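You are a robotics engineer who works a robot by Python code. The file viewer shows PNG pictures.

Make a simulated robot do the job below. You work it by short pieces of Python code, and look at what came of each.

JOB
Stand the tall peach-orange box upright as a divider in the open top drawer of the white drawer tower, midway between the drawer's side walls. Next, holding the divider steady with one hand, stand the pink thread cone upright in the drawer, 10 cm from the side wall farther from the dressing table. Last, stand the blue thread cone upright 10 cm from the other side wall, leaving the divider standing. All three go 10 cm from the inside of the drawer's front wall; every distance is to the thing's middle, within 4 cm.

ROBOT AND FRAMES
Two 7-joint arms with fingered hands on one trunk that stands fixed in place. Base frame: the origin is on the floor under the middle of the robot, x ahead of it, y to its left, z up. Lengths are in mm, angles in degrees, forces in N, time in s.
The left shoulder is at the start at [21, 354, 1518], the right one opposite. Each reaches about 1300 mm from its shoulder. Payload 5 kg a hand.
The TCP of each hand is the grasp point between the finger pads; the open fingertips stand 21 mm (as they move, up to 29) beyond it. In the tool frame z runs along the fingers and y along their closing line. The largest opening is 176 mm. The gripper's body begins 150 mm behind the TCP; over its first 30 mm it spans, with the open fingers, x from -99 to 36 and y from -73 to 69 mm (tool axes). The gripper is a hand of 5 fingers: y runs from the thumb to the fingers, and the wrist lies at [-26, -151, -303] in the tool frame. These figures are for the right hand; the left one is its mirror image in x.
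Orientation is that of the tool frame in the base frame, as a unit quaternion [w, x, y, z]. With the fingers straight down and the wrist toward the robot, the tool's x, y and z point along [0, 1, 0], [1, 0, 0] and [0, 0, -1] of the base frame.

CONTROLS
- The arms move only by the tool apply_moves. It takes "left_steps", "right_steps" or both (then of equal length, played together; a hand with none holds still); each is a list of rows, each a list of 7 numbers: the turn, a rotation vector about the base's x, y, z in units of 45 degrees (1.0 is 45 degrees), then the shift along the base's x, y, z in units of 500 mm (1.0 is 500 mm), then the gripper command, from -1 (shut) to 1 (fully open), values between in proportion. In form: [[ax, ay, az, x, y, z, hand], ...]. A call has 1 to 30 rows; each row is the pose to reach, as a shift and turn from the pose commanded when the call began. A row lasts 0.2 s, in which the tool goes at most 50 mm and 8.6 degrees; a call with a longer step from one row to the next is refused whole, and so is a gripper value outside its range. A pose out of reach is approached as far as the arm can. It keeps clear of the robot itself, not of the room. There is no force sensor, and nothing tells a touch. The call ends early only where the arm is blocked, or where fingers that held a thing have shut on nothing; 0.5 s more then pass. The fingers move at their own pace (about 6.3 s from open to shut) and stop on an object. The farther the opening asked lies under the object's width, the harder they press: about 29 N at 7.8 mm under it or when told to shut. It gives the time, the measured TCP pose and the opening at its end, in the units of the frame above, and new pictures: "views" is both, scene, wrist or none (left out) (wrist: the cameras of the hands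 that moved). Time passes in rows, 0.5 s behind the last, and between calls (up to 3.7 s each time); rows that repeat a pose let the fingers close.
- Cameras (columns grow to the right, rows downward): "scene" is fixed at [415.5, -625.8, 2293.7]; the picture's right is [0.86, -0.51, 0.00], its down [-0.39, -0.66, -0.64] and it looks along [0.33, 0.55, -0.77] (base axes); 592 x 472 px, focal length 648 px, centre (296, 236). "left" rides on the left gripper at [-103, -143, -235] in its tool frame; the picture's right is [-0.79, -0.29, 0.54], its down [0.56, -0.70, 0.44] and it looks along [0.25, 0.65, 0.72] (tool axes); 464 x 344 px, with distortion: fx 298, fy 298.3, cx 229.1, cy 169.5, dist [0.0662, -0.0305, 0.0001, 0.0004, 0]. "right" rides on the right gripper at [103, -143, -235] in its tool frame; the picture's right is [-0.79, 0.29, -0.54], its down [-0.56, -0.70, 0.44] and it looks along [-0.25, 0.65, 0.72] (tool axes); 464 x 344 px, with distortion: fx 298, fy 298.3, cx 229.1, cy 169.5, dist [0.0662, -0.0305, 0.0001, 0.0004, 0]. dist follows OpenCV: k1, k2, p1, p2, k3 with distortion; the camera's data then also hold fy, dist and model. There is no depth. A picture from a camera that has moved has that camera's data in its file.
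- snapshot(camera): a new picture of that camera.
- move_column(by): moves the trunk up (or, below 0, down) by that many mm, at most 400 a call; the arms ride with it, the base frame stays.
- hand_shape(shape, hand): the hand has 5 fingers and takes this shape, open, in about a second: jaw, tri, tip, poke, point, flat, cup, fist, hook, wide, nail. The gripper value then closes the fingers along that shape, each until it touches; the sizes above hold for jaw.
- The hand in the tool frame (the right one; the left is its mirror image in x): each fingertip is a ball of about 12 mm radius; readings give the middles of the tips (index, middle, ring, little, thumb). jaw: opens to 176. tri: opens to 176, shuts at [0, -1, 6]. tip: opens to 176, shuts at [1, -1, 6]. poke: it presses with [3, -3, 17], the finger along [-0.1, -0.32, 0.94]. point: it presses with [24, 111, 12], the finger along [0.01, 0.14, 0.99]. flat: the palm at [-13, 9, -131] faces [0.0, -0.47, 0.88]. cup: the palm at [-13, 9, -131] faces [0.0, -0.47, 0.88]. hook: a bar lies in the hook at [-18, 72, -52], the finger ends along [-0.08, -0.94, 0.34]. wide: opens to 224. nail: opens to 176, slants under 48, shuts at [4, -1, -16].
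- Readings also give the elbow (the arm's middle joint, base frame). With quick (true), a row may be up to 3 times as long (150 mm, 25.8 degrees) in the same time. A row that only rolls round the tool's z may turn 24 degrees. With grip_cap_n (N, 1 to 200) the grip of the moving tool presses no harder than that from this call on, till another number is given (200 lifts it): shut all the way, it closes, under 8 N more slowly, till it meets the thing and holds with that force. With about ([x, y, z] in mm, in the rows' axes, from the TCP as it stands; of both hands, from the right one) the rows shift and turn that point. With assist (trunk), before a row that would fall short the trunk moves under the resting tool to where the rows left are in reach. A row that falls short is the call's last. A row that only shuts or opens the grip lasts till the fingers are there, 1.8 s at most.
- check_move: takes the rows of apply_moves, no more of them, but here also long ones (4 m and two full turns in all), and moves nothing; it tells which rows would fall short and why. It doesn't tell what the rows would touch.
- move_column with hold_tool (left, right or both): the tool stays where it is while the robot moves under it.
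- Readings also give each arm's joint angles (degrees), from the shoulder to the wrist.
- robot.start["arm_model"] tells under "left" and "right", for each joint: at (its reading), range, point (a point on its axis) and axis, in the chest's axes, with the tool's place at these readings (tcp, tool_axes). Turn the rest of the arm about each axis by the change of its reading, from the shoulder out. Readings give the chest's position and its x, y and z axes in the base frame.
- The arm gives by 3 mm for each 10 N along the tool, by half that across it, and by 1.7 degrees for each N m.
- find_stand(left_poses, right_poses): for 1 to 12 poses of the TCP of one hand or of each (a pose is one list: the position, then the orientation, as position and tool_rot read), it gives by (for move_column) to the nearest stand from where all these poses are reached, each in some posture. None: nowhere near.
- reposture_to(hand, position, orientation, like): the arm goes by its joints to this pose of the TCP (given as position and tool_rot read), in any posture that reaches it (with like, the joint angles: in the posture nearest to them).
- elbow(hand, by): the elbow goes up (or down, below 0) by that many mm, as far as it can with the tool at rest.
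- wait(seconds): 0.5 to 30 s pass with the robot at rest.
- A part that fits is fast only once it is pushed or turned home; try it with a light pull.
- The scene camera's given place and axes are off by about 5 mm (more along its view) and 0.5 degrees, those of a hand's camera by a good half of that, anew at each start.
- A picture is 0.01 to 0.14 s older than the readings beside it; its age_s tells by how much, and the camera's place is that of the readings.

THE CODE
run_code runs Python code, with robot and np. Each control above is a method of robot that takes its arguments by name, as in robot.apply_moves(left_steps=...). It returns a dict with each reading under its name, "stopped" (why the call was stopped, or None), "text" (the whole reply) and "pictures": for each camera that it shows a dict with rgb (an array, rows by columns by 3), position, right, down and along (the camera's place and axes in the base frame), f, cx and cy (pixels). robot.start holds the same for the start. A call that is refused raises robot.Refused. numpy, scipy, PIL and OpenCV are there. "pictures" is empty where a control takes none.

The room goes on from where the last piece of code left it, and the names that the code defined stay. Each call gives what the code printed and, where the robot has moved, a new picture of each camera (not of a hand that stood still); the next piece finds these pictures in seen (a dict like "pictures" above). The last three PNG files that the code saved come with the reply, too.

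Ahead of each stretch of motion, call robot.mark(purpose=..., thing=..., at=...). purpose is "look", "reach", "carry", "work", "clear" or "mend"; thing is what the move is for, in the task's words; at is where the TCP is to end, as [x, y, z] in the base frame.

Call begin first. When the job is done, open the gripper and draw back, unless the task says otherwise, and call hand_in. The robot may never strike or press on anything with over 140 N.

Request:
begin()

```text
The code runs in /workdir/runs/start0.
time: 0.0
left_position: [716.5, 392.0, 1424.9]
left_tool_rot: [-0.001, 0.707, 0.707, 0.001]
left_gripper_width: 175.5
left_shape: jaw
left_fingertips: [[-11.3, 100.3, 5.4], [19.3, 100.4, 6.9], [48.3, 101.2, -0.5], [75.2, 97.8, -32.4], [-0.2, -100.6, 4.3]]
left_joint angles: [72.2, 49.5, -37.8, 116.8, 61.7, -107.3, 46.8]
left_elbow: [353.2, 717.3, 1440.8]
right_position: [785.9, -211.1, 1437.9]
right_tool_rot: [0.0, 0.707, 0.707, -0.001]
right_gripper_width: 175.7
right_shape: jaw
right_fingertips: [[10.6, 100.0, 5.5], [-19.8, 100.7, 7.0], [-48.1, 100.3, 0.6], [-74.7, 98.1, -31.4], [0.5, -101.5, 4.3]]
right_joint angles: [92.2, 35.7, -64.6, 104.9, -117.1, 99.3, -119.6]
right_elbow: [444.6, -619.0, 1548.3]
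trunk travel left (down, up): [-676.0, 125.0]
chest position: [23.6, 0.1, 1517.7]
chest axes: [[0.9999, -0.0002, -0.0172], [0.0002, 1.0, -0.0001], [0.0172, 0.0001, 0.9999]]
at 0 s; pictures: scene, right, left
```

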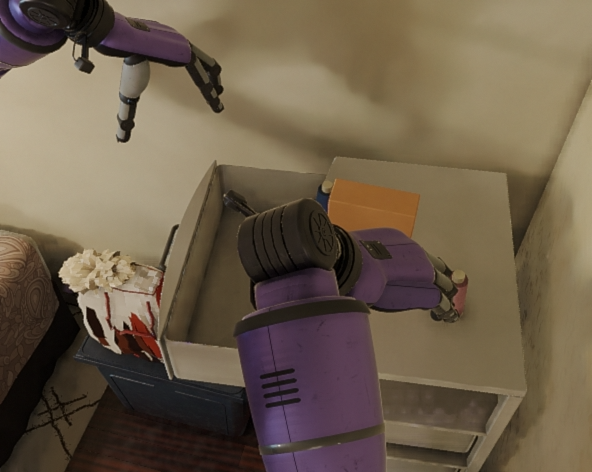

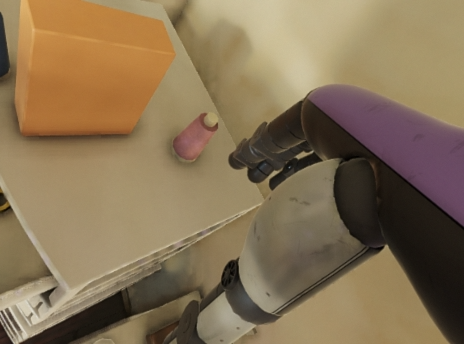

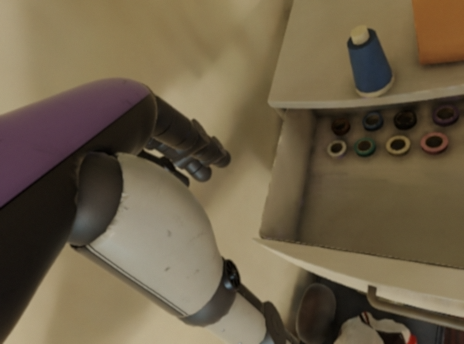

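```python
from PIL import Image
import cv2, json
S=robot.start
print(S.keys())
P0=S['pictures']
for k,v in P0.items():
    print(k,{a:(b if a!='rgb' else b.shape) for a,b in v.items()})
    Image.fromarray(v['rgb']).resize((v['rgb'].shape[1]*3,v['rgb'].shape[0]*3),Image.LANCZOS).save(f'{k}0.png')
print(json.dumps(S['arm_model']))
print(S['text'])
```

```text
dict_keys(['stopped', 'text', 'time', 'left_position', 'left_tool_rot', 'left_gripper_width', 'left_shape', 'left_fingertips', 'left_joint angles', 'left_elbow', 'right_position', 'right_tool_rot', 'right_gripper_width', 'right_shape', 'right_fingertips', 'right_joint angles', 'right_elbow', 'trunk travel left (down, up)', 'chest position', 'chest axes', 'pictures', 'arm_model'])
scene {'position': array([ 415.5, -625.8, 2293.7]), 'right': array([ 0.8599, -0.5105,  0.    ]), 'down': array([-0.3926, -0.6614, -0.6391]), 'along': array([ 0.3262,  0.5495, -0.7691]), 'f': 648.4, 'cx': 296.0, 'cy': 236.0, 'age_s': 0.12, 'rgb': (472, 592, 3)}
right {'position': array([ 643.5, -108.1, 1672.4]), 'right': array([ 0.2862, -0.79  ,  0.5422]), 'down': array([-0.7036, -0.5574, -0.4408]), 'along': array([ 0.6505, -0.2553, -0.7153]), 'f': 298.0, 'cx': 229.1, 'cy': 169.5, 'fy': 298.3, 'dist': array([ 0.0662, -0.0305,  0.0001,  0.0004,  0.    ]), 'model': 'radial', 'age_s': 0.038, 'rgb': (344, 464, 3)}
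left {'position': array([ 573.9,  287.7, 1659.1]), 'right': array([-0.2881, -0.7883, -0.5438]), 'down': array([-0.702 ,  0.56  , -0.4399]), 'along': array([ 0.6512,  0.255 , -0.7147]), 'f': 298.0, 'cx': 229.1, 'cy': 169.5, 'fy': 298.3, 'dist': array([ 0.0662, -0.0305,  0.0001,  0.0004,  0.    ]), 'model': 'radial', 'age_s': 0.043, 'rgb': (344, 464, 3)}
{"left": {"at": [72.18, 49.51, -37.75, 116.78, 61.65, -107.28, 46.78], "range": [[-66.0, 170.0], [-23.0, 147.0], [-147.0, 147.0], [2.0, 144.0], [-164.0, 164.0], [-115.0, 115.0], [-172.0, 172.0]], "point": [[-2.0, 268.2, 0.3], [-2.0, 354.0, 0.4], [90.9, 467.9, -28.0], [332.8, 719.0, -71.5], [412.1, 634.5, 26.8], [513.7, 416.0, 227.0], [548.1, 416.1, 184.1]], "axis": [[0.0, -1.0, -0.0001], [0.2921, -0.0001, 0.9564], [-0.621, -0.7606, 0.1896], [0.3963, -0.5133, -0.7612], [-0.324, 0.6976, -0.639], [-0.5679, -0.6837, -0.4584], [-0.6263, -0.0025, 0.7796]], "slides": [false, false, false, false, false, false, false], "tcp": [673.7, 390.6, -70.9], "tool_axes": [[-0.0003, 1.0, 0.0029], [0.9995, 0.0002, 0.031], [0.031, 0.0029, -0.9995]]}, "right": {"at": [92.16, 35.74, -64.59, 104.89, -117.1, 99.26, -119.61], "range": [[-66.0, 170.0], [-23.0, 147.0], [-147.0, 147.0], [2.0, 144.0], [-164.0, 164.0], [-115.0, 115.0], [-172.0, 172.0]], "point": [[-2.0, -268.5, 0.3], [-2.0, -354.3, 0.3], [119.3, -441.8, 6.6], [421.1, -619.0, 38.1], [495.9, -506.2, 107.3], [583.4, -237.2, 242.0], [617.9, -237.2, 199.2]], "axis": [[0.0, -1.0, -0.0001], [0.0522, 0.0001, -0.9986], [0.8105, -0.5842, 0.0423], [-0.2974, -0.3483, 0.8889], [0.2794, 0.8586, 0.4299], [-0.6772, 0.4936, -0.5457], [0.6268, -0.0014, -0.7792]], "slides": [false, false, false, false, false, false, false], "tcp": [743.7, -211.4, -55.7], "tool_axes": [[0.0004, 1.0, -0.0014], [0.9995, -0.0004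, 0.0317], [0.0317, -0.0015, -0.9995]]}}
time: 0.0
left_position: [716.5, 392.0, 1424.9]
left_tool_rot: [-0.001, 0.707, 0.707, 0.001]
left_gripper_width: 175.5
left_shape: jaw
left_fingertips: [[-11.3, 100.3, 5.4], [19.3, 100.4, 6.9], [48.3, 101.2, -0.5], [75.2, 97.8, -32.4], [-0.2, -100.6, 4.3]]
left_joint angles: [72.2, 49.5, -37.8, 116.8, 61.7, -107.3, 46.8]
left_elbow: [353.2, 717.3, 1440.8]
right_position: [785.9, -211.1, 1437.9]
right_tool_rot: [0.0, 0.707, 0.707, -0.001]
right_gripper_width: 175.7
right_shape: jaw
right_fingertips: [[10.6, 100.0, 5.5], [-19.8, 100.7, 7.0], [-48.1, 100.3, 0.6], [-74.7, 98.1, -31.4], [0.5, -101.5, 4.3]]
right_joint angles: [92.2, 35.7, -64.6, 104.9, -117.1, 99.3, -119.6]
right_elbow: [444.6, -619.0, 1548.3]
trunk travel left (down, up): [-676.0, 125.0]
chest position: [23.6, 0.1, 1517.7]
chest axes: [[0.9999, -0.0002, -0.0172], [0.0002, 1.0, -0.0001], [0.0172, 0.0001, 0.9999]]
at 0 s; pictures: scene0.png, right0.png, left0.png
```

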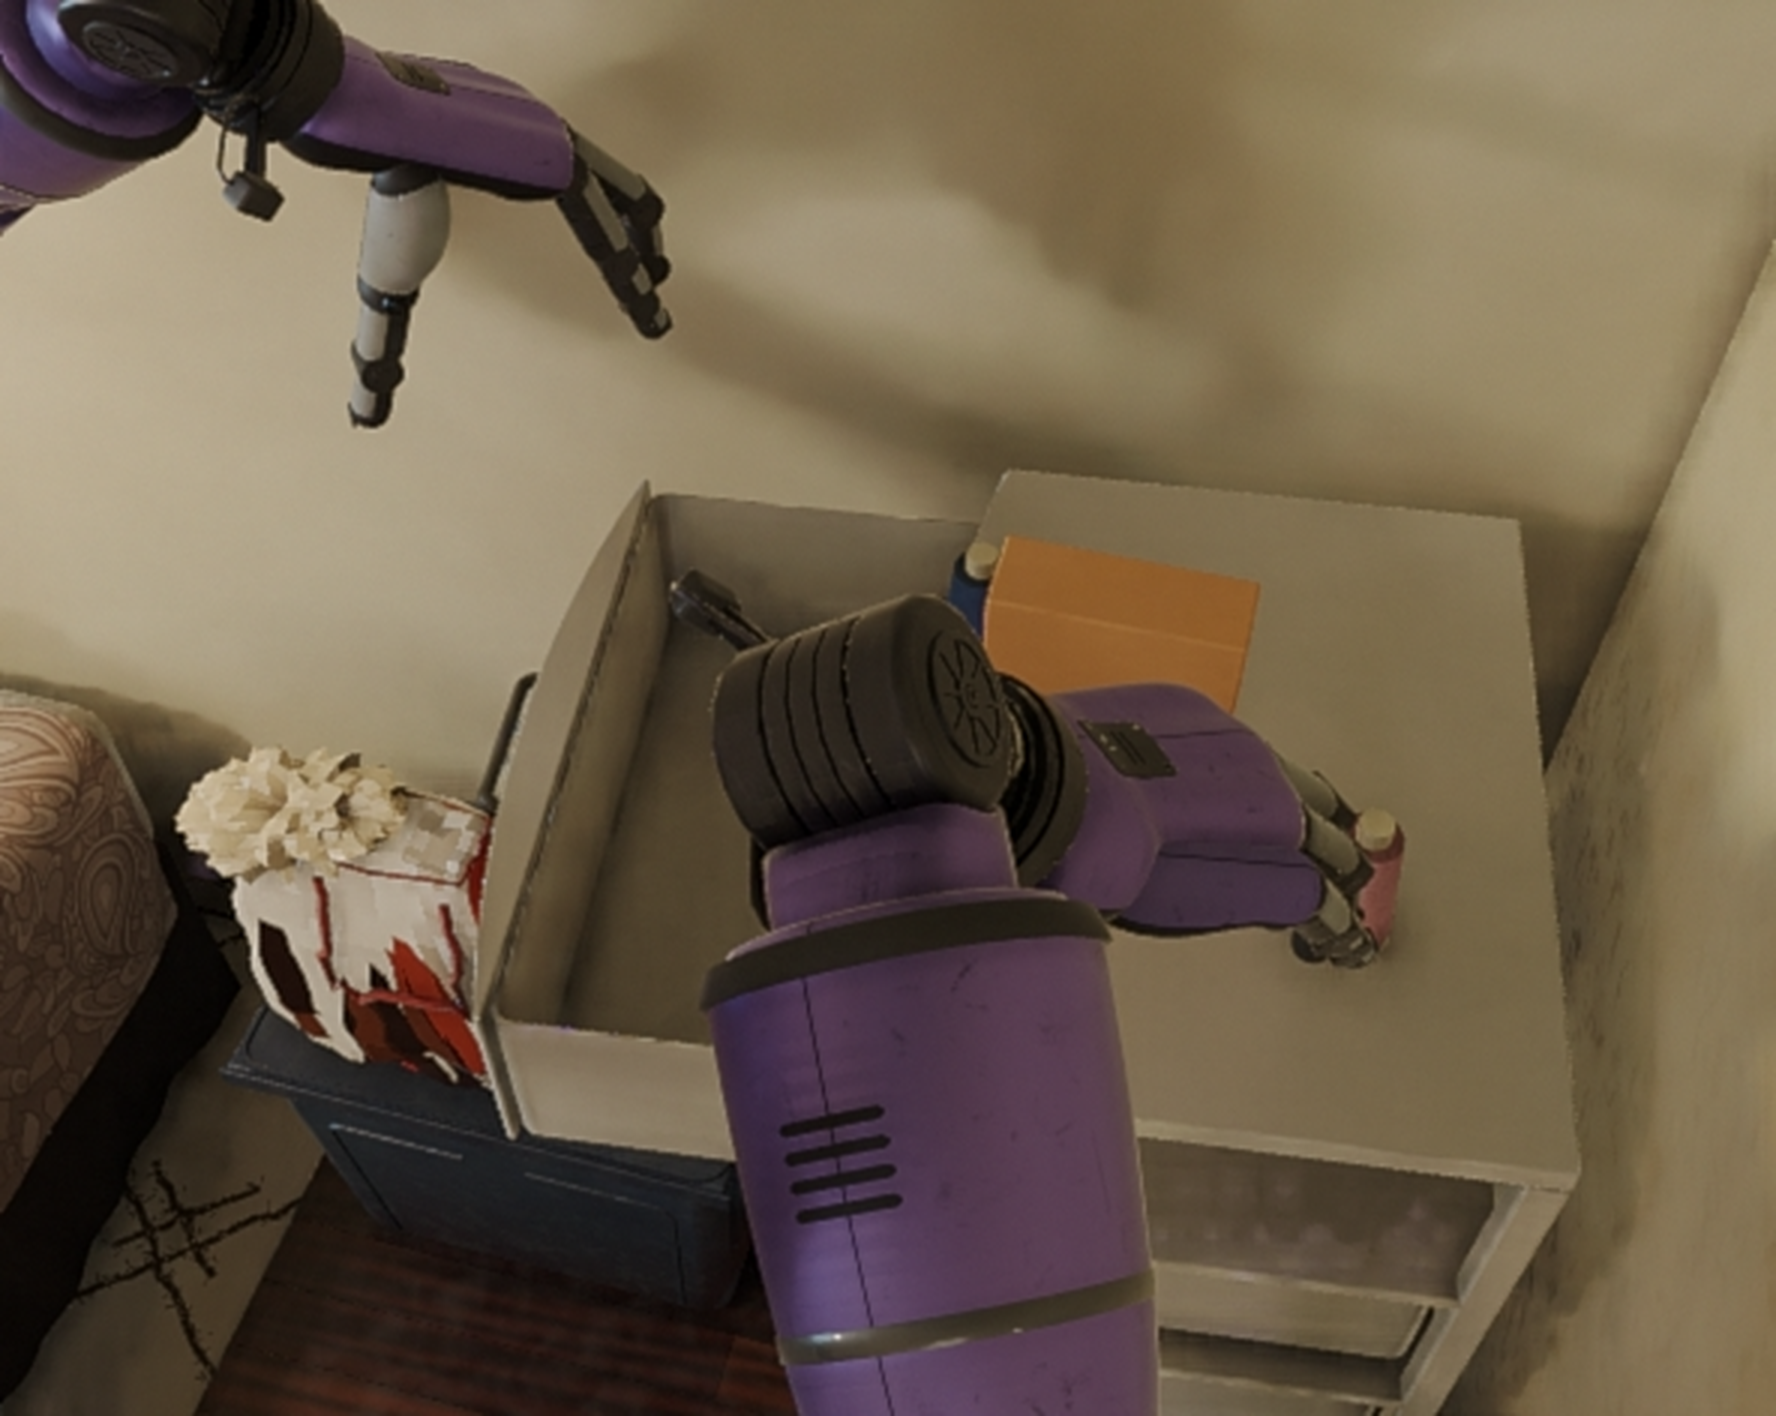

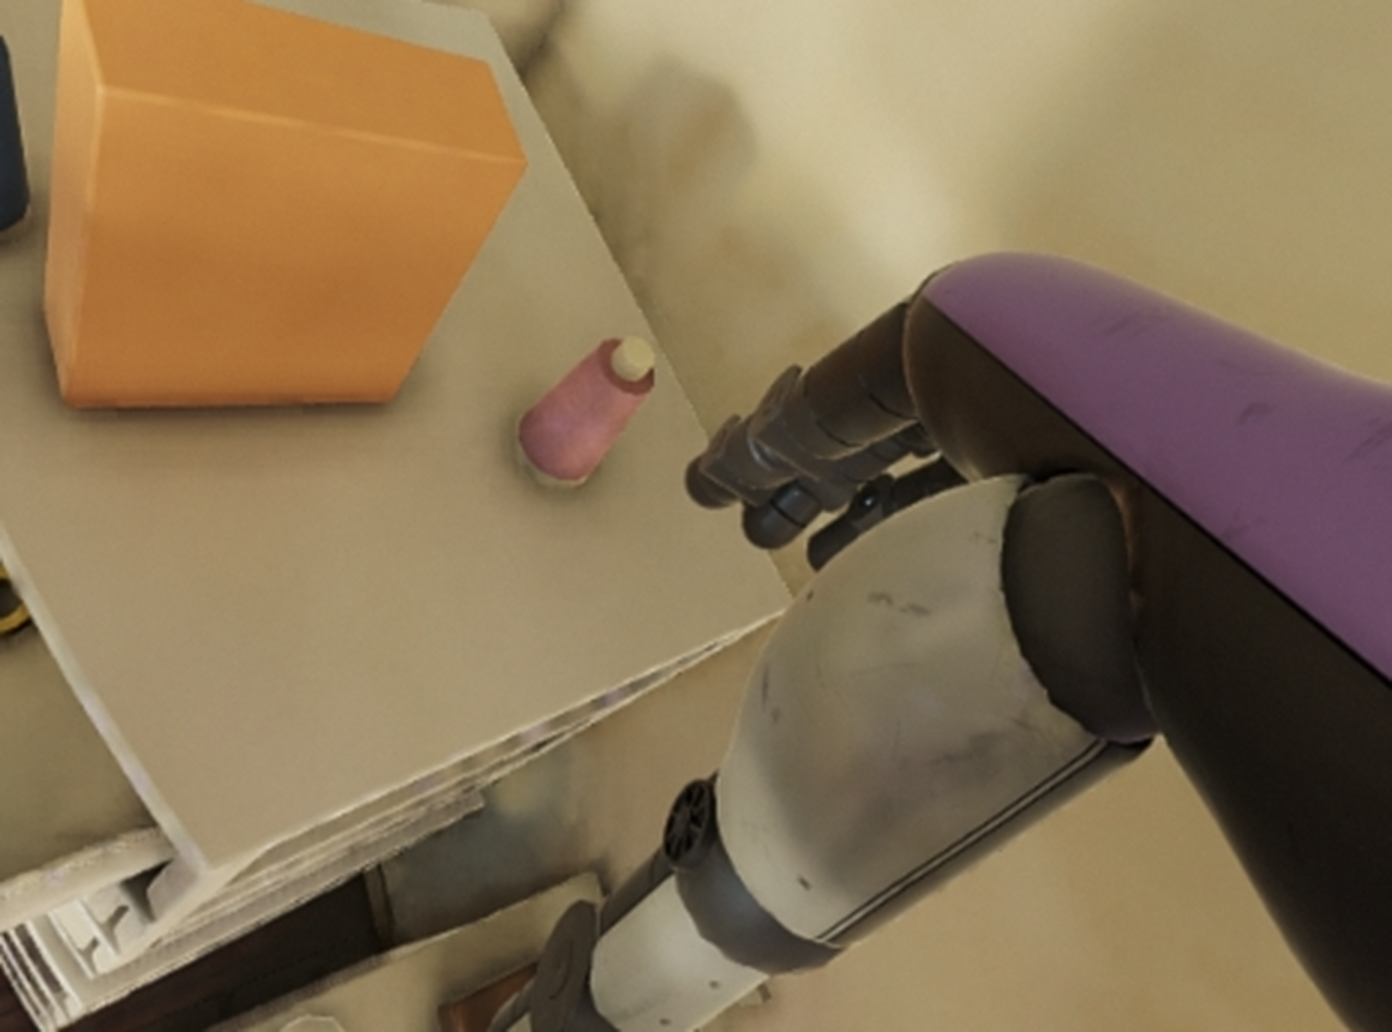

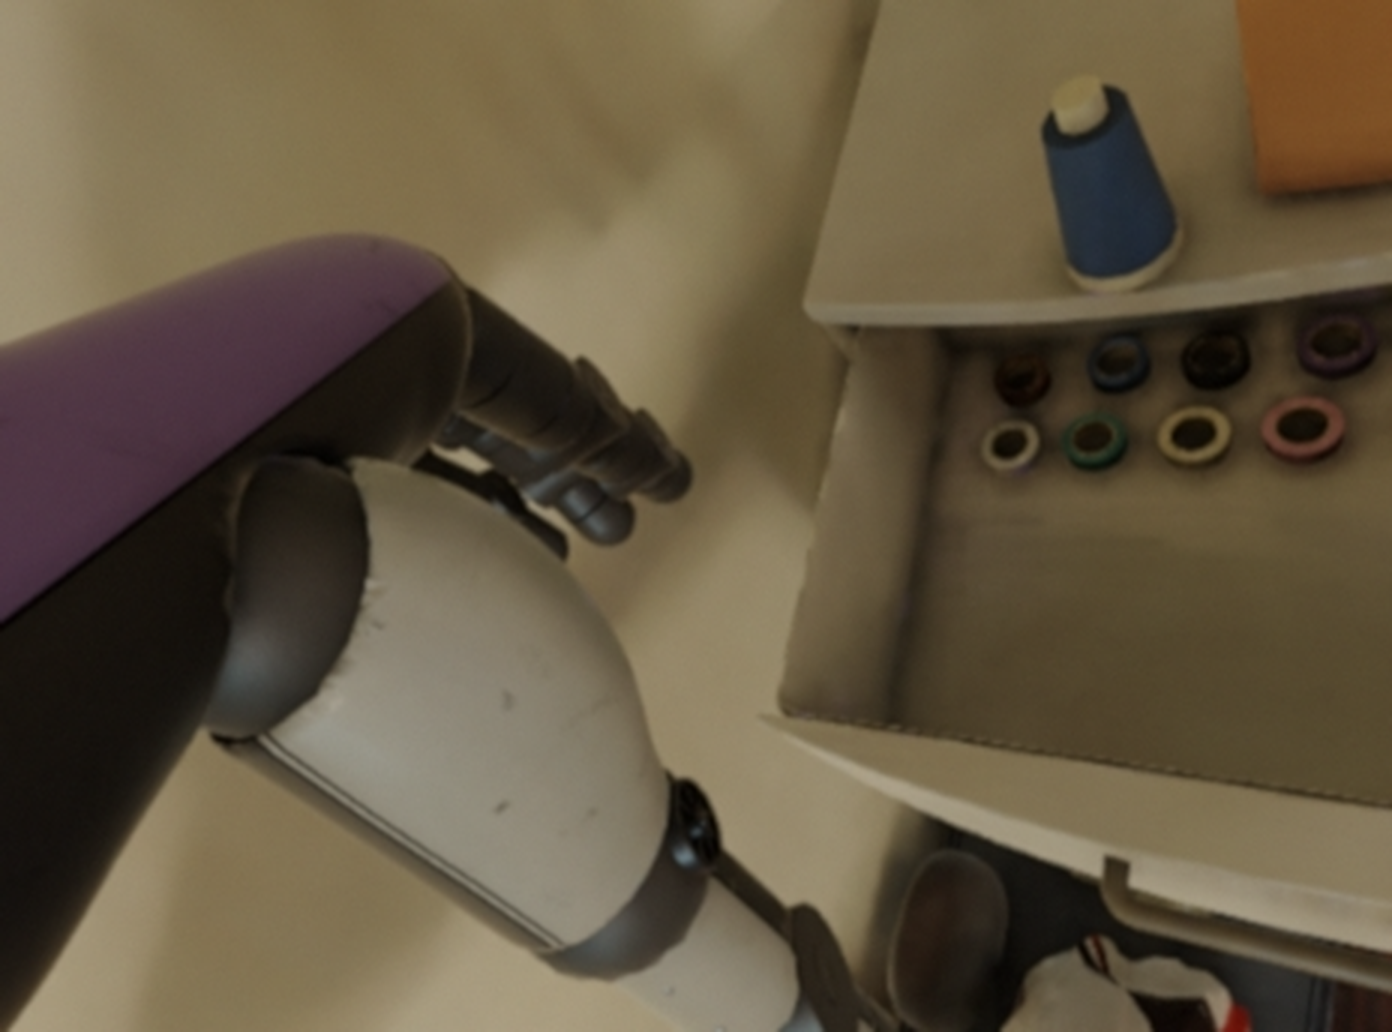

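```python
def ray(c,u,v):
    if 'dist' in c:
        K=np.array([[c['f'],0,c['cx']],[0,c['fy'],c['cy']],[0,0,1]])
        x,y=cv2.undistortPoints(np.array([[[u,v]]],float),K,np.array(c['dist']))[0,0]
    else:
        x,y=(u-c['cx'])/c['f'],(v-c['cy'])/c['f']
    d=x*np.array(c['right'])+y*np.array(c['down'])+np.array(c['along'])
    return np.array(c['position'],float),d/np.linalg.norm(d)
def proj(c,p):
    q=np.array(p,float)-c['position']
    X=np.array([q@c['right'],q@c['down'],q@c['along']])
    if 'dist' in c:
        K=np.array([[c['f'],0,c['cx']],[0,c['fy'],c['cy']],[0,0,1]])
        return cv2.projectPoints(X[None],np.zeros(3),np.zeros(3),K,np.array(c['dist']))[0][0,0]
    return np.array([c['cx']+c['f']*X[0]/X[2],c['cy']+c['f']*X[1]/X[2]])
def tri(*obs):
    A=np.zeros((3,3));b=np.zeros(3);R=[ray(*o) for o in obs]
    for o,d in R:
        M=np.eye(3)-np.outer(d,d);A+=M;b+=M@o
    p=np.linalg.solve(A,b)
    return p.round(1),[round(float(np.linalg.norm(np.cross(p-o,d))),1) for o,d in R]
def onz(c,u,v,z):
    o,d=ray(c,u,v);return (o+d*(z-o[2])/d[2]).round(1)
def s3(c,u,v): return (c,(u+.5)/3-.5,(v+.5)/3-.5)
sc,rc,lc=P0['scene'],P0['right'],P0['left']
print('top back right',tri(s3(sc,1579,1171),s3(rc,793,600)))
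print('top back left',tri(s3(sc,1519,520),s3(rc,487,14)))
print('top front left',tri(s3(sc,1005,470),s3(lc,805,303)))
print('box top front right',tri(s3(sc,989,600),s3(rc,102,90)))
print('box top back right',tri(s3(sc,1249,650),s3(rc,526,162)))
print('box top back left',tri(s3(sc,1260,583),s3(rc,487,62)))
print('pink top',tri(s3(sc,1376,827),s3(rc,634,356)))
print('blue top',tri(s3(sc,982,554),s3(lc,1077,94)))
print('drawer front left inner top',tri(s3(sc,653,495),s3(lc,783,711)))
print('drawer front tip',tri(s3(sc,647,481),s3(lc,760,716)))
def crop(c,box,s=8,name='c.png',gain=1):
    im=Image.fromarray(np.clip(c['rgb']*float(gain),0,255).astype(np.uint8)).crop(box);im.resize((im.width*s,im.height*s),Image.BICUBIC).save(name)
crop(rc,(0,230,280,344),5,'c1.png',1.4)
crop(sc,(300,150,480,330),7,'c2.png',1.3)
crop(sc,(140,150,290,400),5,'c3.png',1.5)
```

```text
top back right (array([1049.9, -376.6, 1209.4]), [0.9, 0.9])
top back left (array([1408.3,   67. , 1202.2]), [0.4, 0.4])
top front left (array([1074. ,  304.1, 1220.9]), [2.7, 2.7])
box top front right (array([ 888.4,   48.9, 1407.5]), [2.1, 2.1])
box top back right (array([1001.7,  -65.9, 1408.4]), [1.1, 1.1])
box top back left (array([1041.8,  -24.8, 1409. ]), [0.7, 0.7])
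pink top (array([1038.6, -166.5, 1320.3]), [0.6, 0.6])
blue top (array([ 944.5,  142.7, 1336. ]), [2.4, 2.4])
drawer front left inner top (array([ 828.1,  449.1, 1192.2]), [5.1, 5.1])
drawer front tip (array([ 830.1,  462.1, 1196.7]), [4.5, 4.5])
at 0 s; pictures: c1.png, c2.png, c3.png
```

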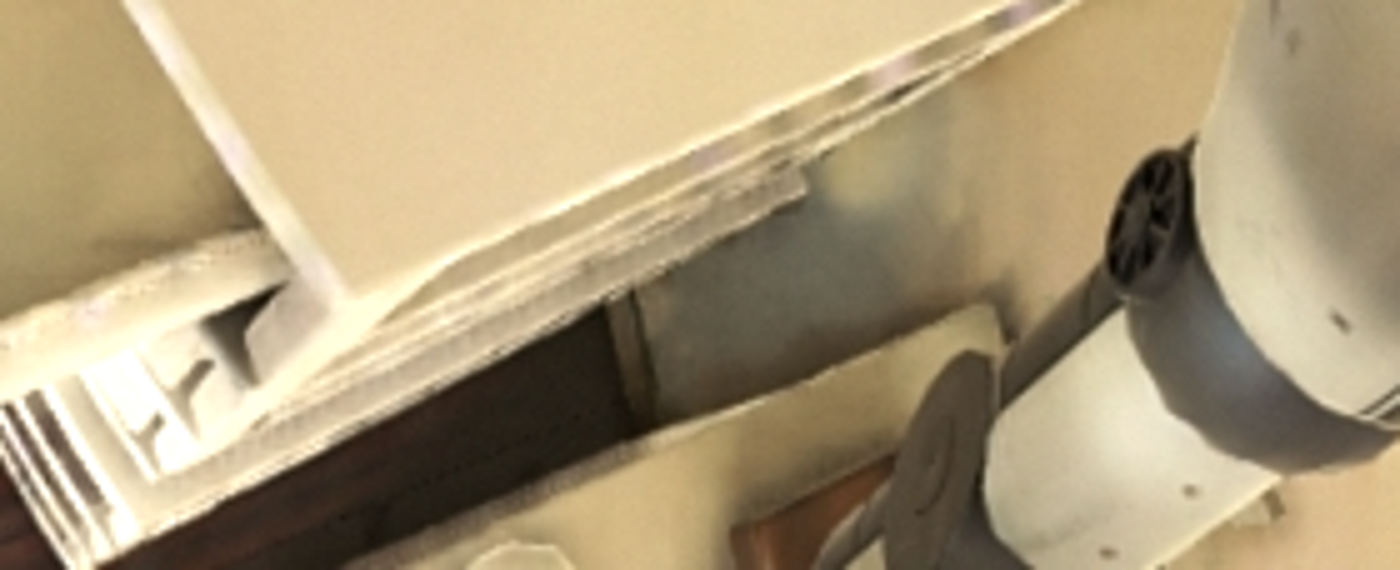

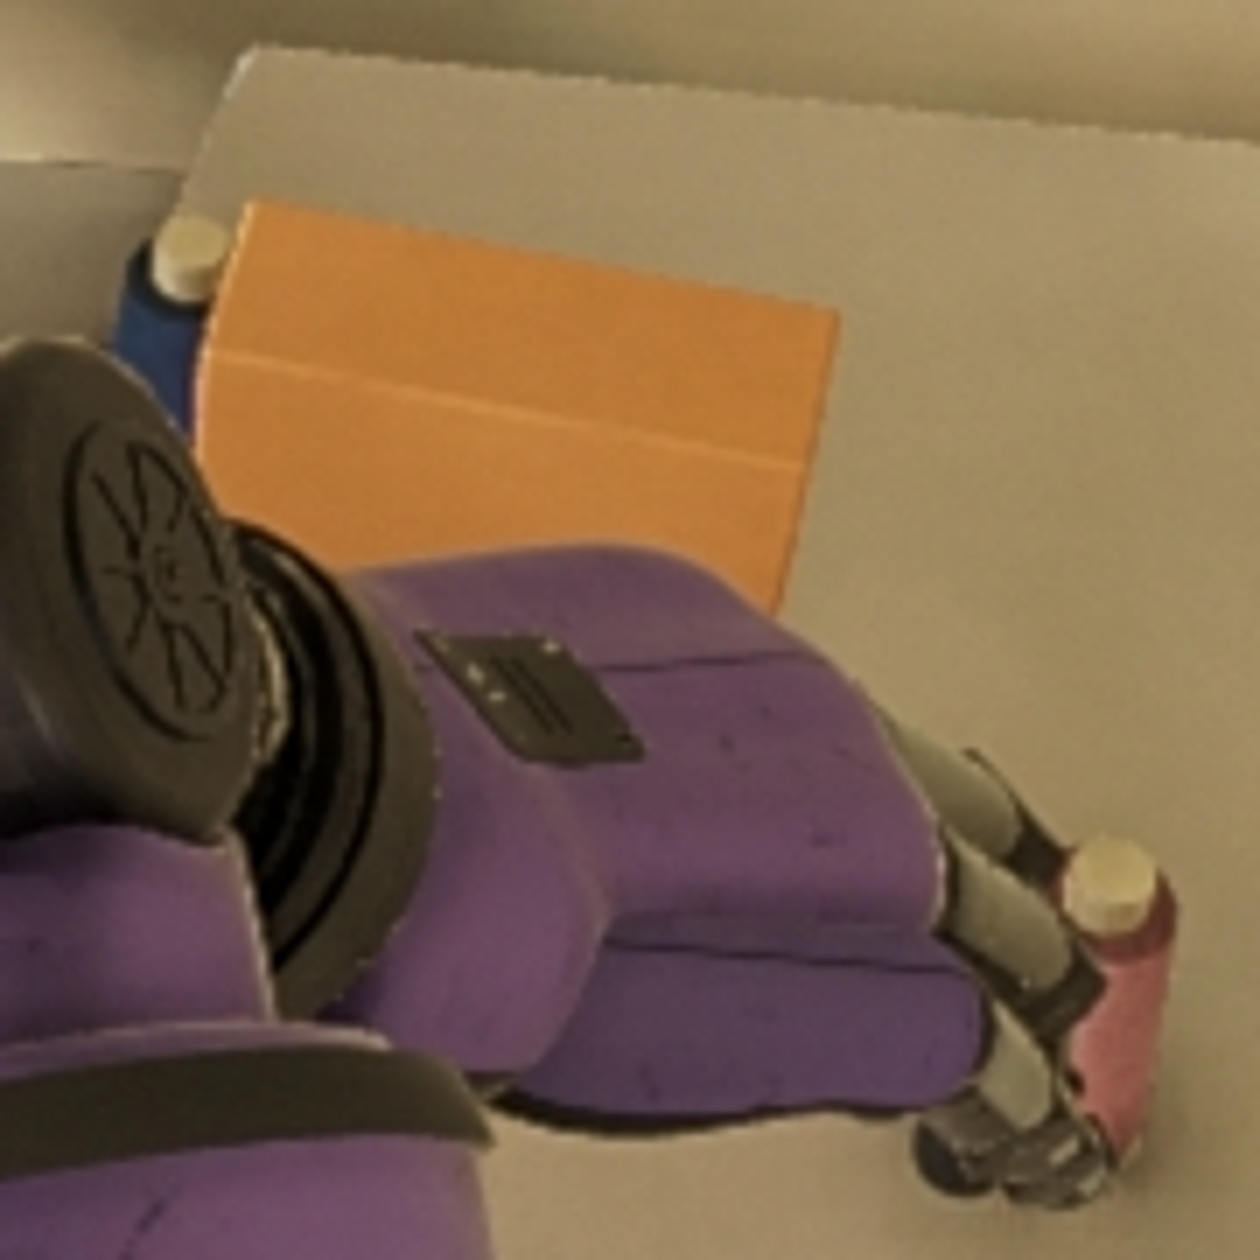

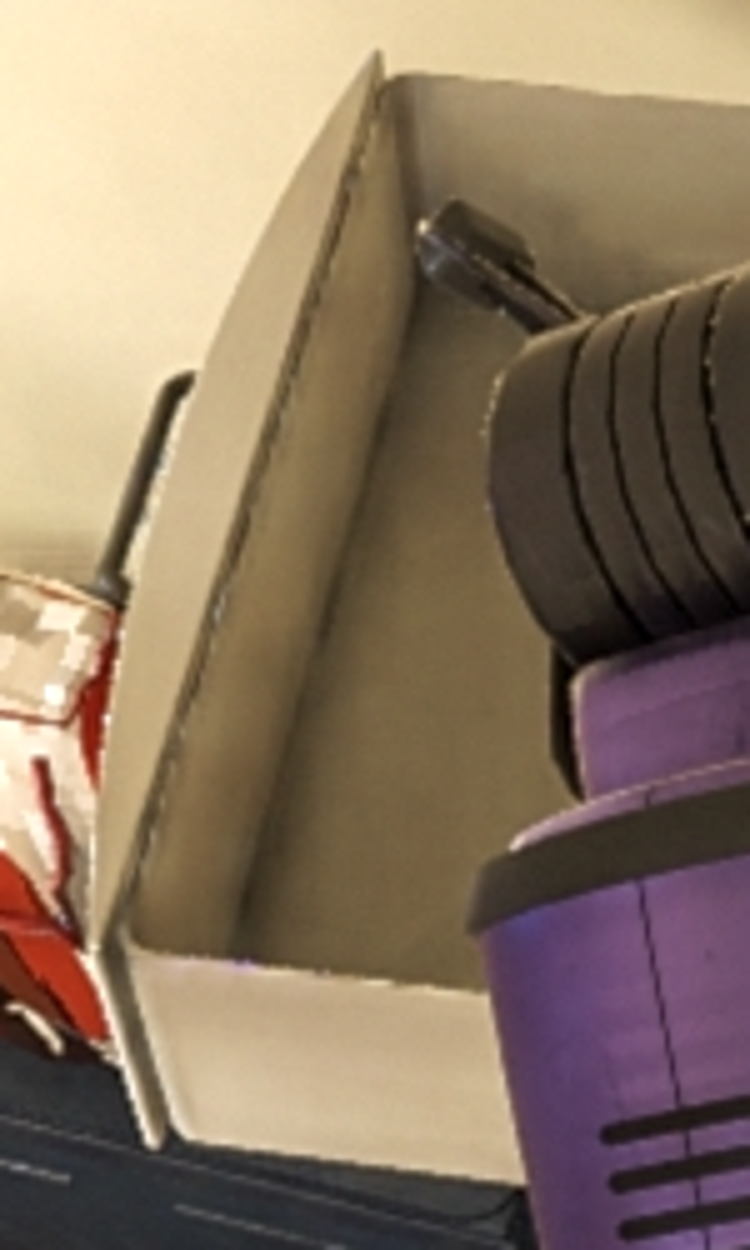

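```python
zt=1208
for n,c,u,v in [('BR',sc,1579,1171),('BL',sc,1519,520),('FL',sc,1005,470),('Redge',sc,1140,1120),('BR',rc,793,600),('BL',rc,487,14),('FR',rc,213,868),('FL',lc,805,303),('Ledge',lc,880,0),('Fedge',lc,1390,255),('Fedge',lc,1100,302),('Fedge',rc,0,520),
  ('boxFR',rc,66,406),('boxBR',rc,392,402),('boxFL',rc,44,300),('boxFL',lc,1262,195),('boxF',lc,1390,180),('pinkbase',rc,555,452),('bluebase',lc,1123,245)]:
    print(n,c is sc,onz(*s3(c,u,v),zt))
for z in (1170,1180,1190):
  print(z)
  for n,c,u,v in [('dFL',sc,653,495),('dL',sc,975,521),('dFR',sc,497,1018),('dR',sc,708,1044),('dFL',lc,783,711),('dL',lc,858,330),('dF',lc,1388,803),('dR',rc,0,886),('dR',rc,155,828)]:
    print(' ',n,c is sc,onz(*s3(c,u,v),z))
def rect(c,z,x0=400,x1=1500,y0=-500,y1=600,s=1.0):
    xs=np.arange(x1,x0,-1/s);ys=np.arange(y1,y0,-1/s)
    X,Y=np.meshgrid(xs,ys,indexing='ij')
    q=np.stack([X,Y,np.full_like(X,z)],-1)-c['position']
    a,b,d=q@c['right'],q@c['down'],q@c['along']
    x,y=a/d,b/d
    if 'dist' in c:
        r2=x*x+y*y;k=c['dist'];g=1+k[0]*r2+k[1]*r2*r2
        U=c['cx']+c['f']*x*g;V=c['cy']+c['fy']*y*g;U[r2>1.5]=-1
    else: U=c['cx']+c['f']*x;V=c['cy']+c['f']*y
    U[d<=0]=-1
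    return cv2.remap(c['rgb'],U.astype(np.float32),V.astype(np.float32),cv2.INTER_CUBIC)
Image.fromarray(rect(sc,1185)).save('c1.png')
from scipy.spatial.transform import Rotation as Rot
def Rq(q): return Rot.from_quat([q[1],q[2],q[3],q[0]])
def tips(r,h): return np.array(r[h+'_position'])+Rq(r[h+'_tool_rot']).apply(np.array(r[h+'_fingertips']))
def overlay(c,pts,name,s=3,lines=(),gain=1):
    im=cv2.resize(np.clip(c['rgb']*float(gain),0,255).astype(np.uint8),None,fx=s,fy=s,interpolation=cv2.INTER_CUBIC)
    f=lambda p:tuple(int(round(t)) for t in np.clip((proj(c,p)+.5)*s-.5,-1e4,1e4))
    for p in pts: cv2.circle(im,f(p),3,(0,255,0),-1)
    for a,b in lines:
        a=np.array(a,float);b=np.array(b,float)
        for t in range(20):
            p,q=a+(b-a)*t/20,a+(b-a)*(t+1)/20
            ok=all(((w-c['position'])@c['along'])/np.linalg.norm(w-c['position'])>0.65 for w in (p,q))
            if ok: cv2.line(im,f(p),f(q),(0,255,255),1)
    Image.fromarray(im).save(name)
overlay(sc,list(tips(S,'left'))+list(tips(S,'right'))+[lc['position'],rc['position']],'c2.png')
```

```text
BR True [1049.8 -376.7 1208. ]
BL True [1402.7   62.8 1208. ]
FL True [1084.8  318.  1208. ]
Redge True [ 840.8 -212.9 1208. ]
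BR False [1052.2 -377.5 1208. ]
BL False [1399.5   65.2 1208. ]
FR False [ 733.2 -133.  1208. ]
FL False [1084.8  303.5 1208. ]
Ledge False [1333.7  115.  1208. ]
Fedge False [ 854.1   64.  1208. ]
Fedge False [ 930.7  167.  1208. ]
Fedge False [ 819.8   28.2 1208. ]
boxFR False [ 883.9   46.8 1208. ]
boxBR False [ 997.   -68.8 1208. ]
boxFL False [ 928.   91. 1208.]
boxFL False [ 929.    73.3 1208. ]
boxF False [ 891.   35. 1208.]
pinkbase False [1038.5 -169.8 1208. ]
bluebase False [ 956.2  136.4 1208. ]
1170
  dFL True [ 841.7  474.4 1170. ]
  dL True [1054.4  312.9 1170. ]
  dFR True [ 532.4   80.6 1170. ]
  dR True [ 643.7   -8.3 1170. ]
  dFL False [ 834.2  454.8 1170. ]
  dL False [1067.9  283.9 1170. ]
  dF False [ 654.8  224.  1170. ]
  dR False [ 701.4  -66.6 1170. ]
  dR False [ 744.9 -103.2 1170. ]
1180
  dFL True [ 837.9  464.6 1180. ]
  dL True [1048.7  304.5 1180. ]
  dFR True [ 531.3   74.3 1180. ]
  dR True [ 641.7  -13.8 1180. ]
  dFL False [ 828.9  451.4 1180. ]
  dL False [1057.8  284.  1180. ]
  dF False [ 653.1  225.3 1180. ]
  dR False [ 700.3  -67.5 1180. ]
  dR False [ 742.9 -103.3 1180. ]
1190
  dFL True [ 834.2  454.9 1190. ]
  dL True [1043.   296.1 1190. ]
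  dFR True [ 530.3   68.  1190. ]
  dR True [ 639.7  -19.3 1190. ]
  dFL False [ 823.6  447.9 1190. ]
  dL False [1047.7  284.1 1190. ]
  dF False [ 651.5  226.6 1190. ]
  dR False [ 699.1  -68.3 1190. ]
  dR False [ 740.8 -103.4 1190. ]
at 0 s; pictures: c1.png, c2.png
```

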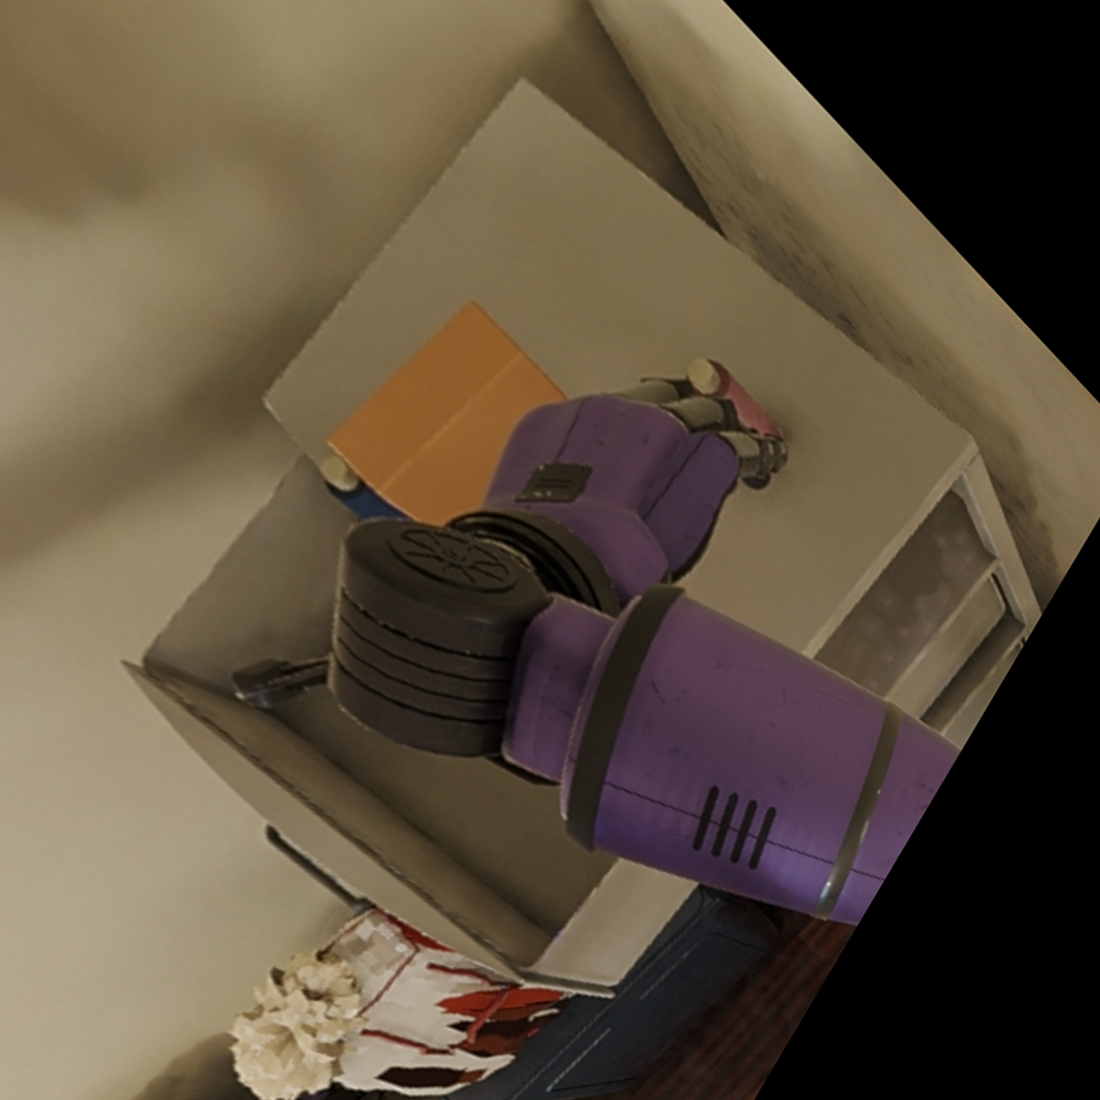

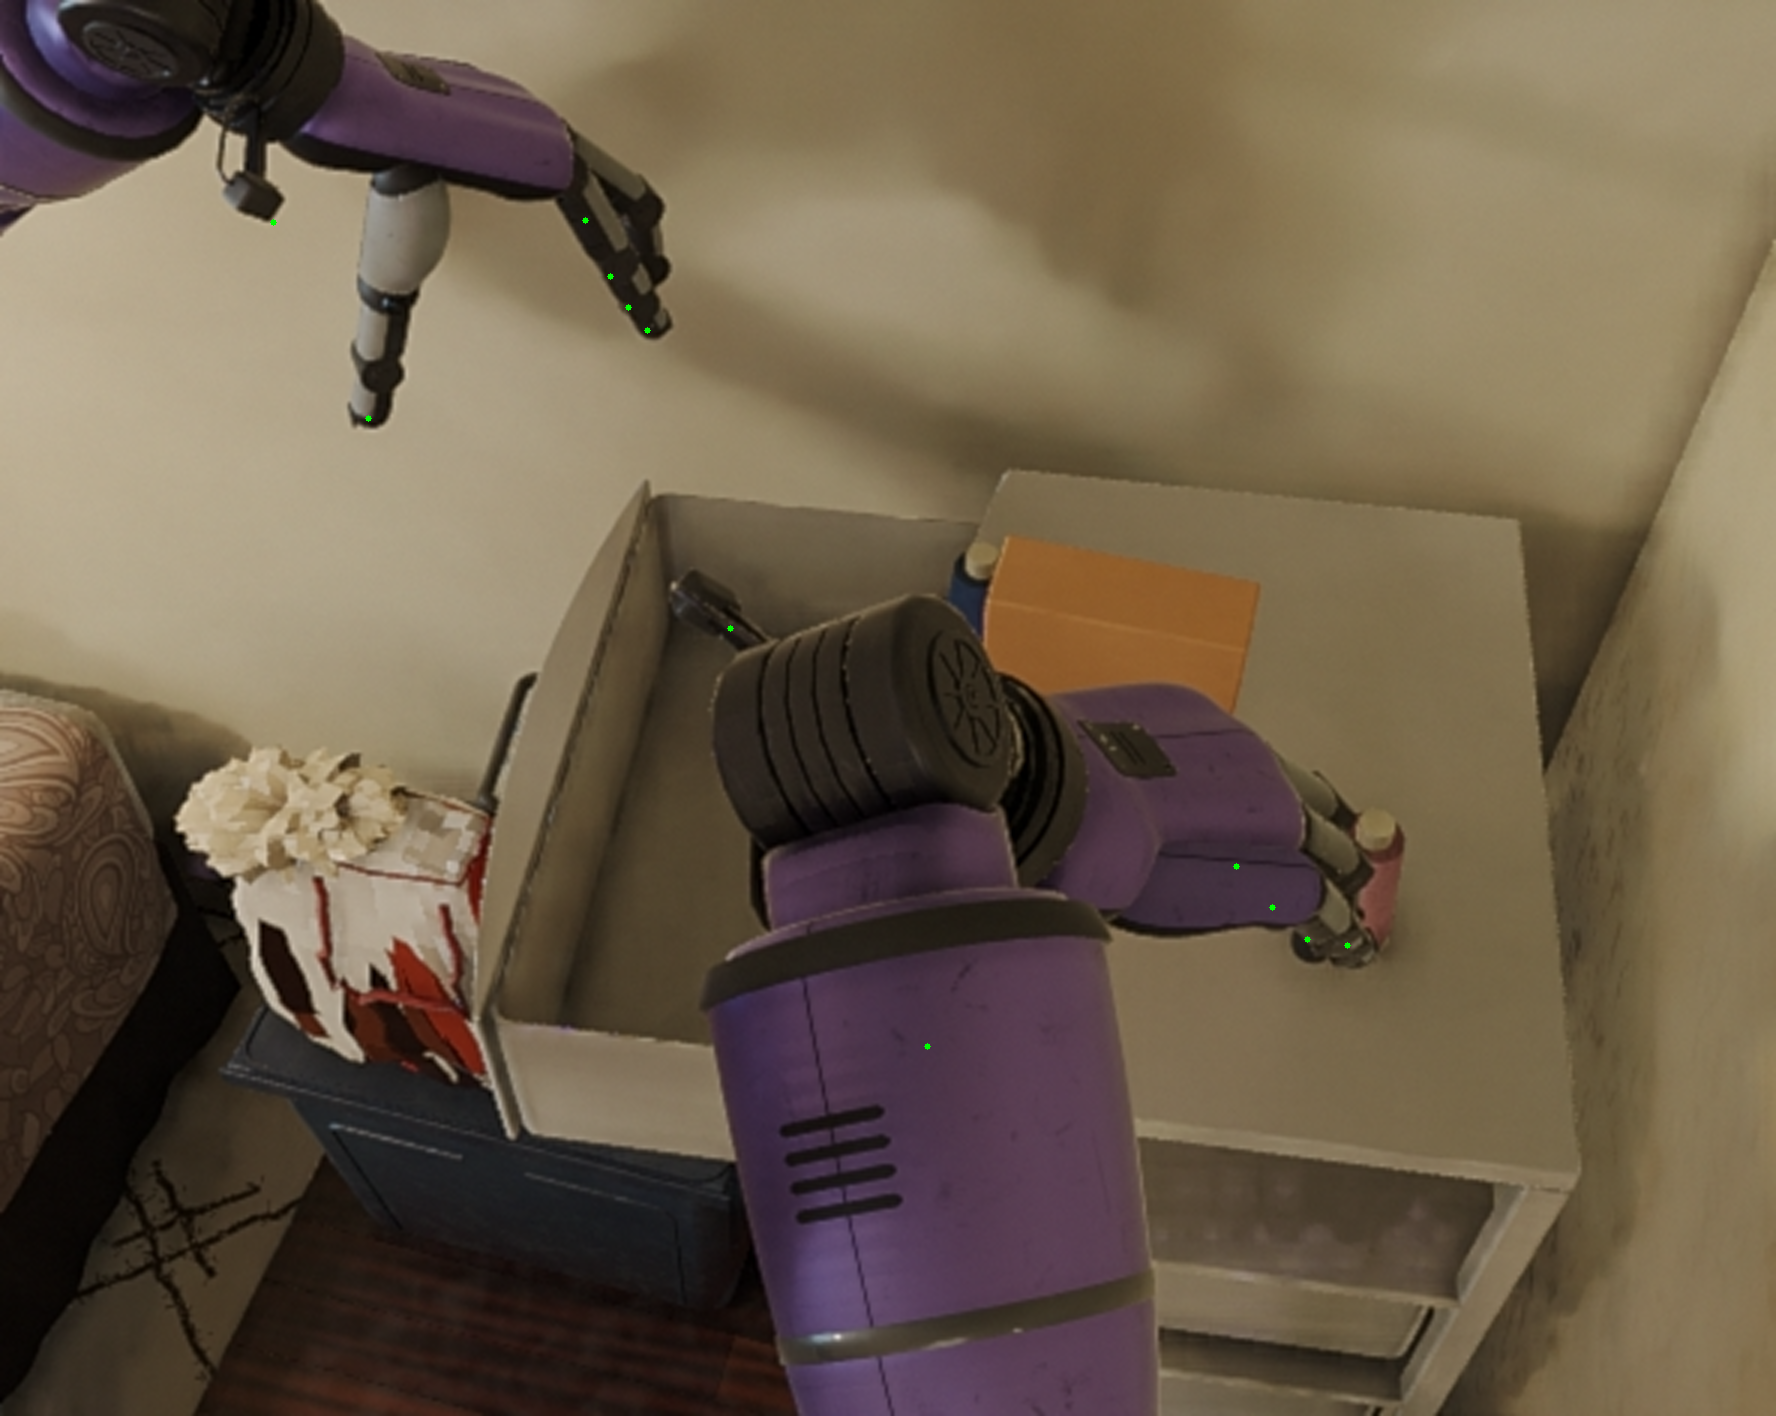

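```python
def avg(cam,n=5):
    L=[robot.snapshot(camera=cam)['pictures'][cam] for _ in range(n)]
    c=dict(L[-1]);c['rgb']=np.mean([l['rgb'].astype(float) for l in L],0).round().astype(np.uint8);return c
sc,rc,lc=avg('scene'),avg('right'),avg('left')
print(lc['position'],lc['along'],rc['position'],rc['along'])
th=np.radians(-38);U=np.array([np.cos(th),np.sin(th),0]);V=np.array([-np.sin(th),np.cos(th),0]);Z=np.array([0,0,1.])
def uv(p): p=np.array(p,float);return np.array([p@U,p@V,p[2]]).round(1)
def W(u,v,z): return u*U+v*V+z*Z
def onpl(c,u,v,n,k):
    o,d=ray(c,u,v);return o+d*(k-o@n)/(d@n)
# wall corner
def vline(*obs):
    A=np.zeros((2,2));b=np.zeros(2)
    for ob in obs:
        o,d=ray(*ob);d=d[:2]/np.linalg.norm(d[:2]);M=np.eye(2)-np.outer(d,d);A+=M;b+=M@o[:2]
    return np.r_[np.linalg.solve(A,b),0]
print('corner',uv(vline(s3(sc,1660,500),s3(rc,540,45))))
print('floor by front wall',uv(onpl(*s3(sc,668,625),U,375)),uv(onpl(*s3(sc,565,1015),U,375)))
print('right wall bottom',uv(onpl(*s3(sc,530,1135),V,383)),uv(onpl(*s3(sc,730,1160),V,383)))
print('left wall floor',uv(onpl(*s3(lc,940,380),V,872)),uv(onpl(*s3(lc,895,700),V,872)))
print('left wall floor sc',uv(onpl(*s3(sc,670,622),V,882)))
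crop(lc,(240,0,464,290),5,'c1.png',1.7)
crop(rc,(150,95,250,185),12,'c2.png',1.2)
crop(sc,(30,200,290,472),5,'c3.png',1.8)
```

```text
[ 573.9  287.7 1659.1] [ 0.6512  0.255  -0.7147] [ 643.5 -108.1 1672.4] [ 0.6505 -0.2553 -0.7153]
corner [1192.6  982.8    0. ]
floor by front wall [ 375.   874.3 1030.1] [ 375.   482.6 1022.8]
right wall bottom [ 372.8  383.  1021.6] [ 518.7  383.  1019.5]
left wall floor [ 706.7  872.  1037.1] [ 431.8  872.  1011.3]
left wall floor sc [ 374.8  882.  1025.6]
at 0 s; pictures: c1.png, c2.png, c3.png
```

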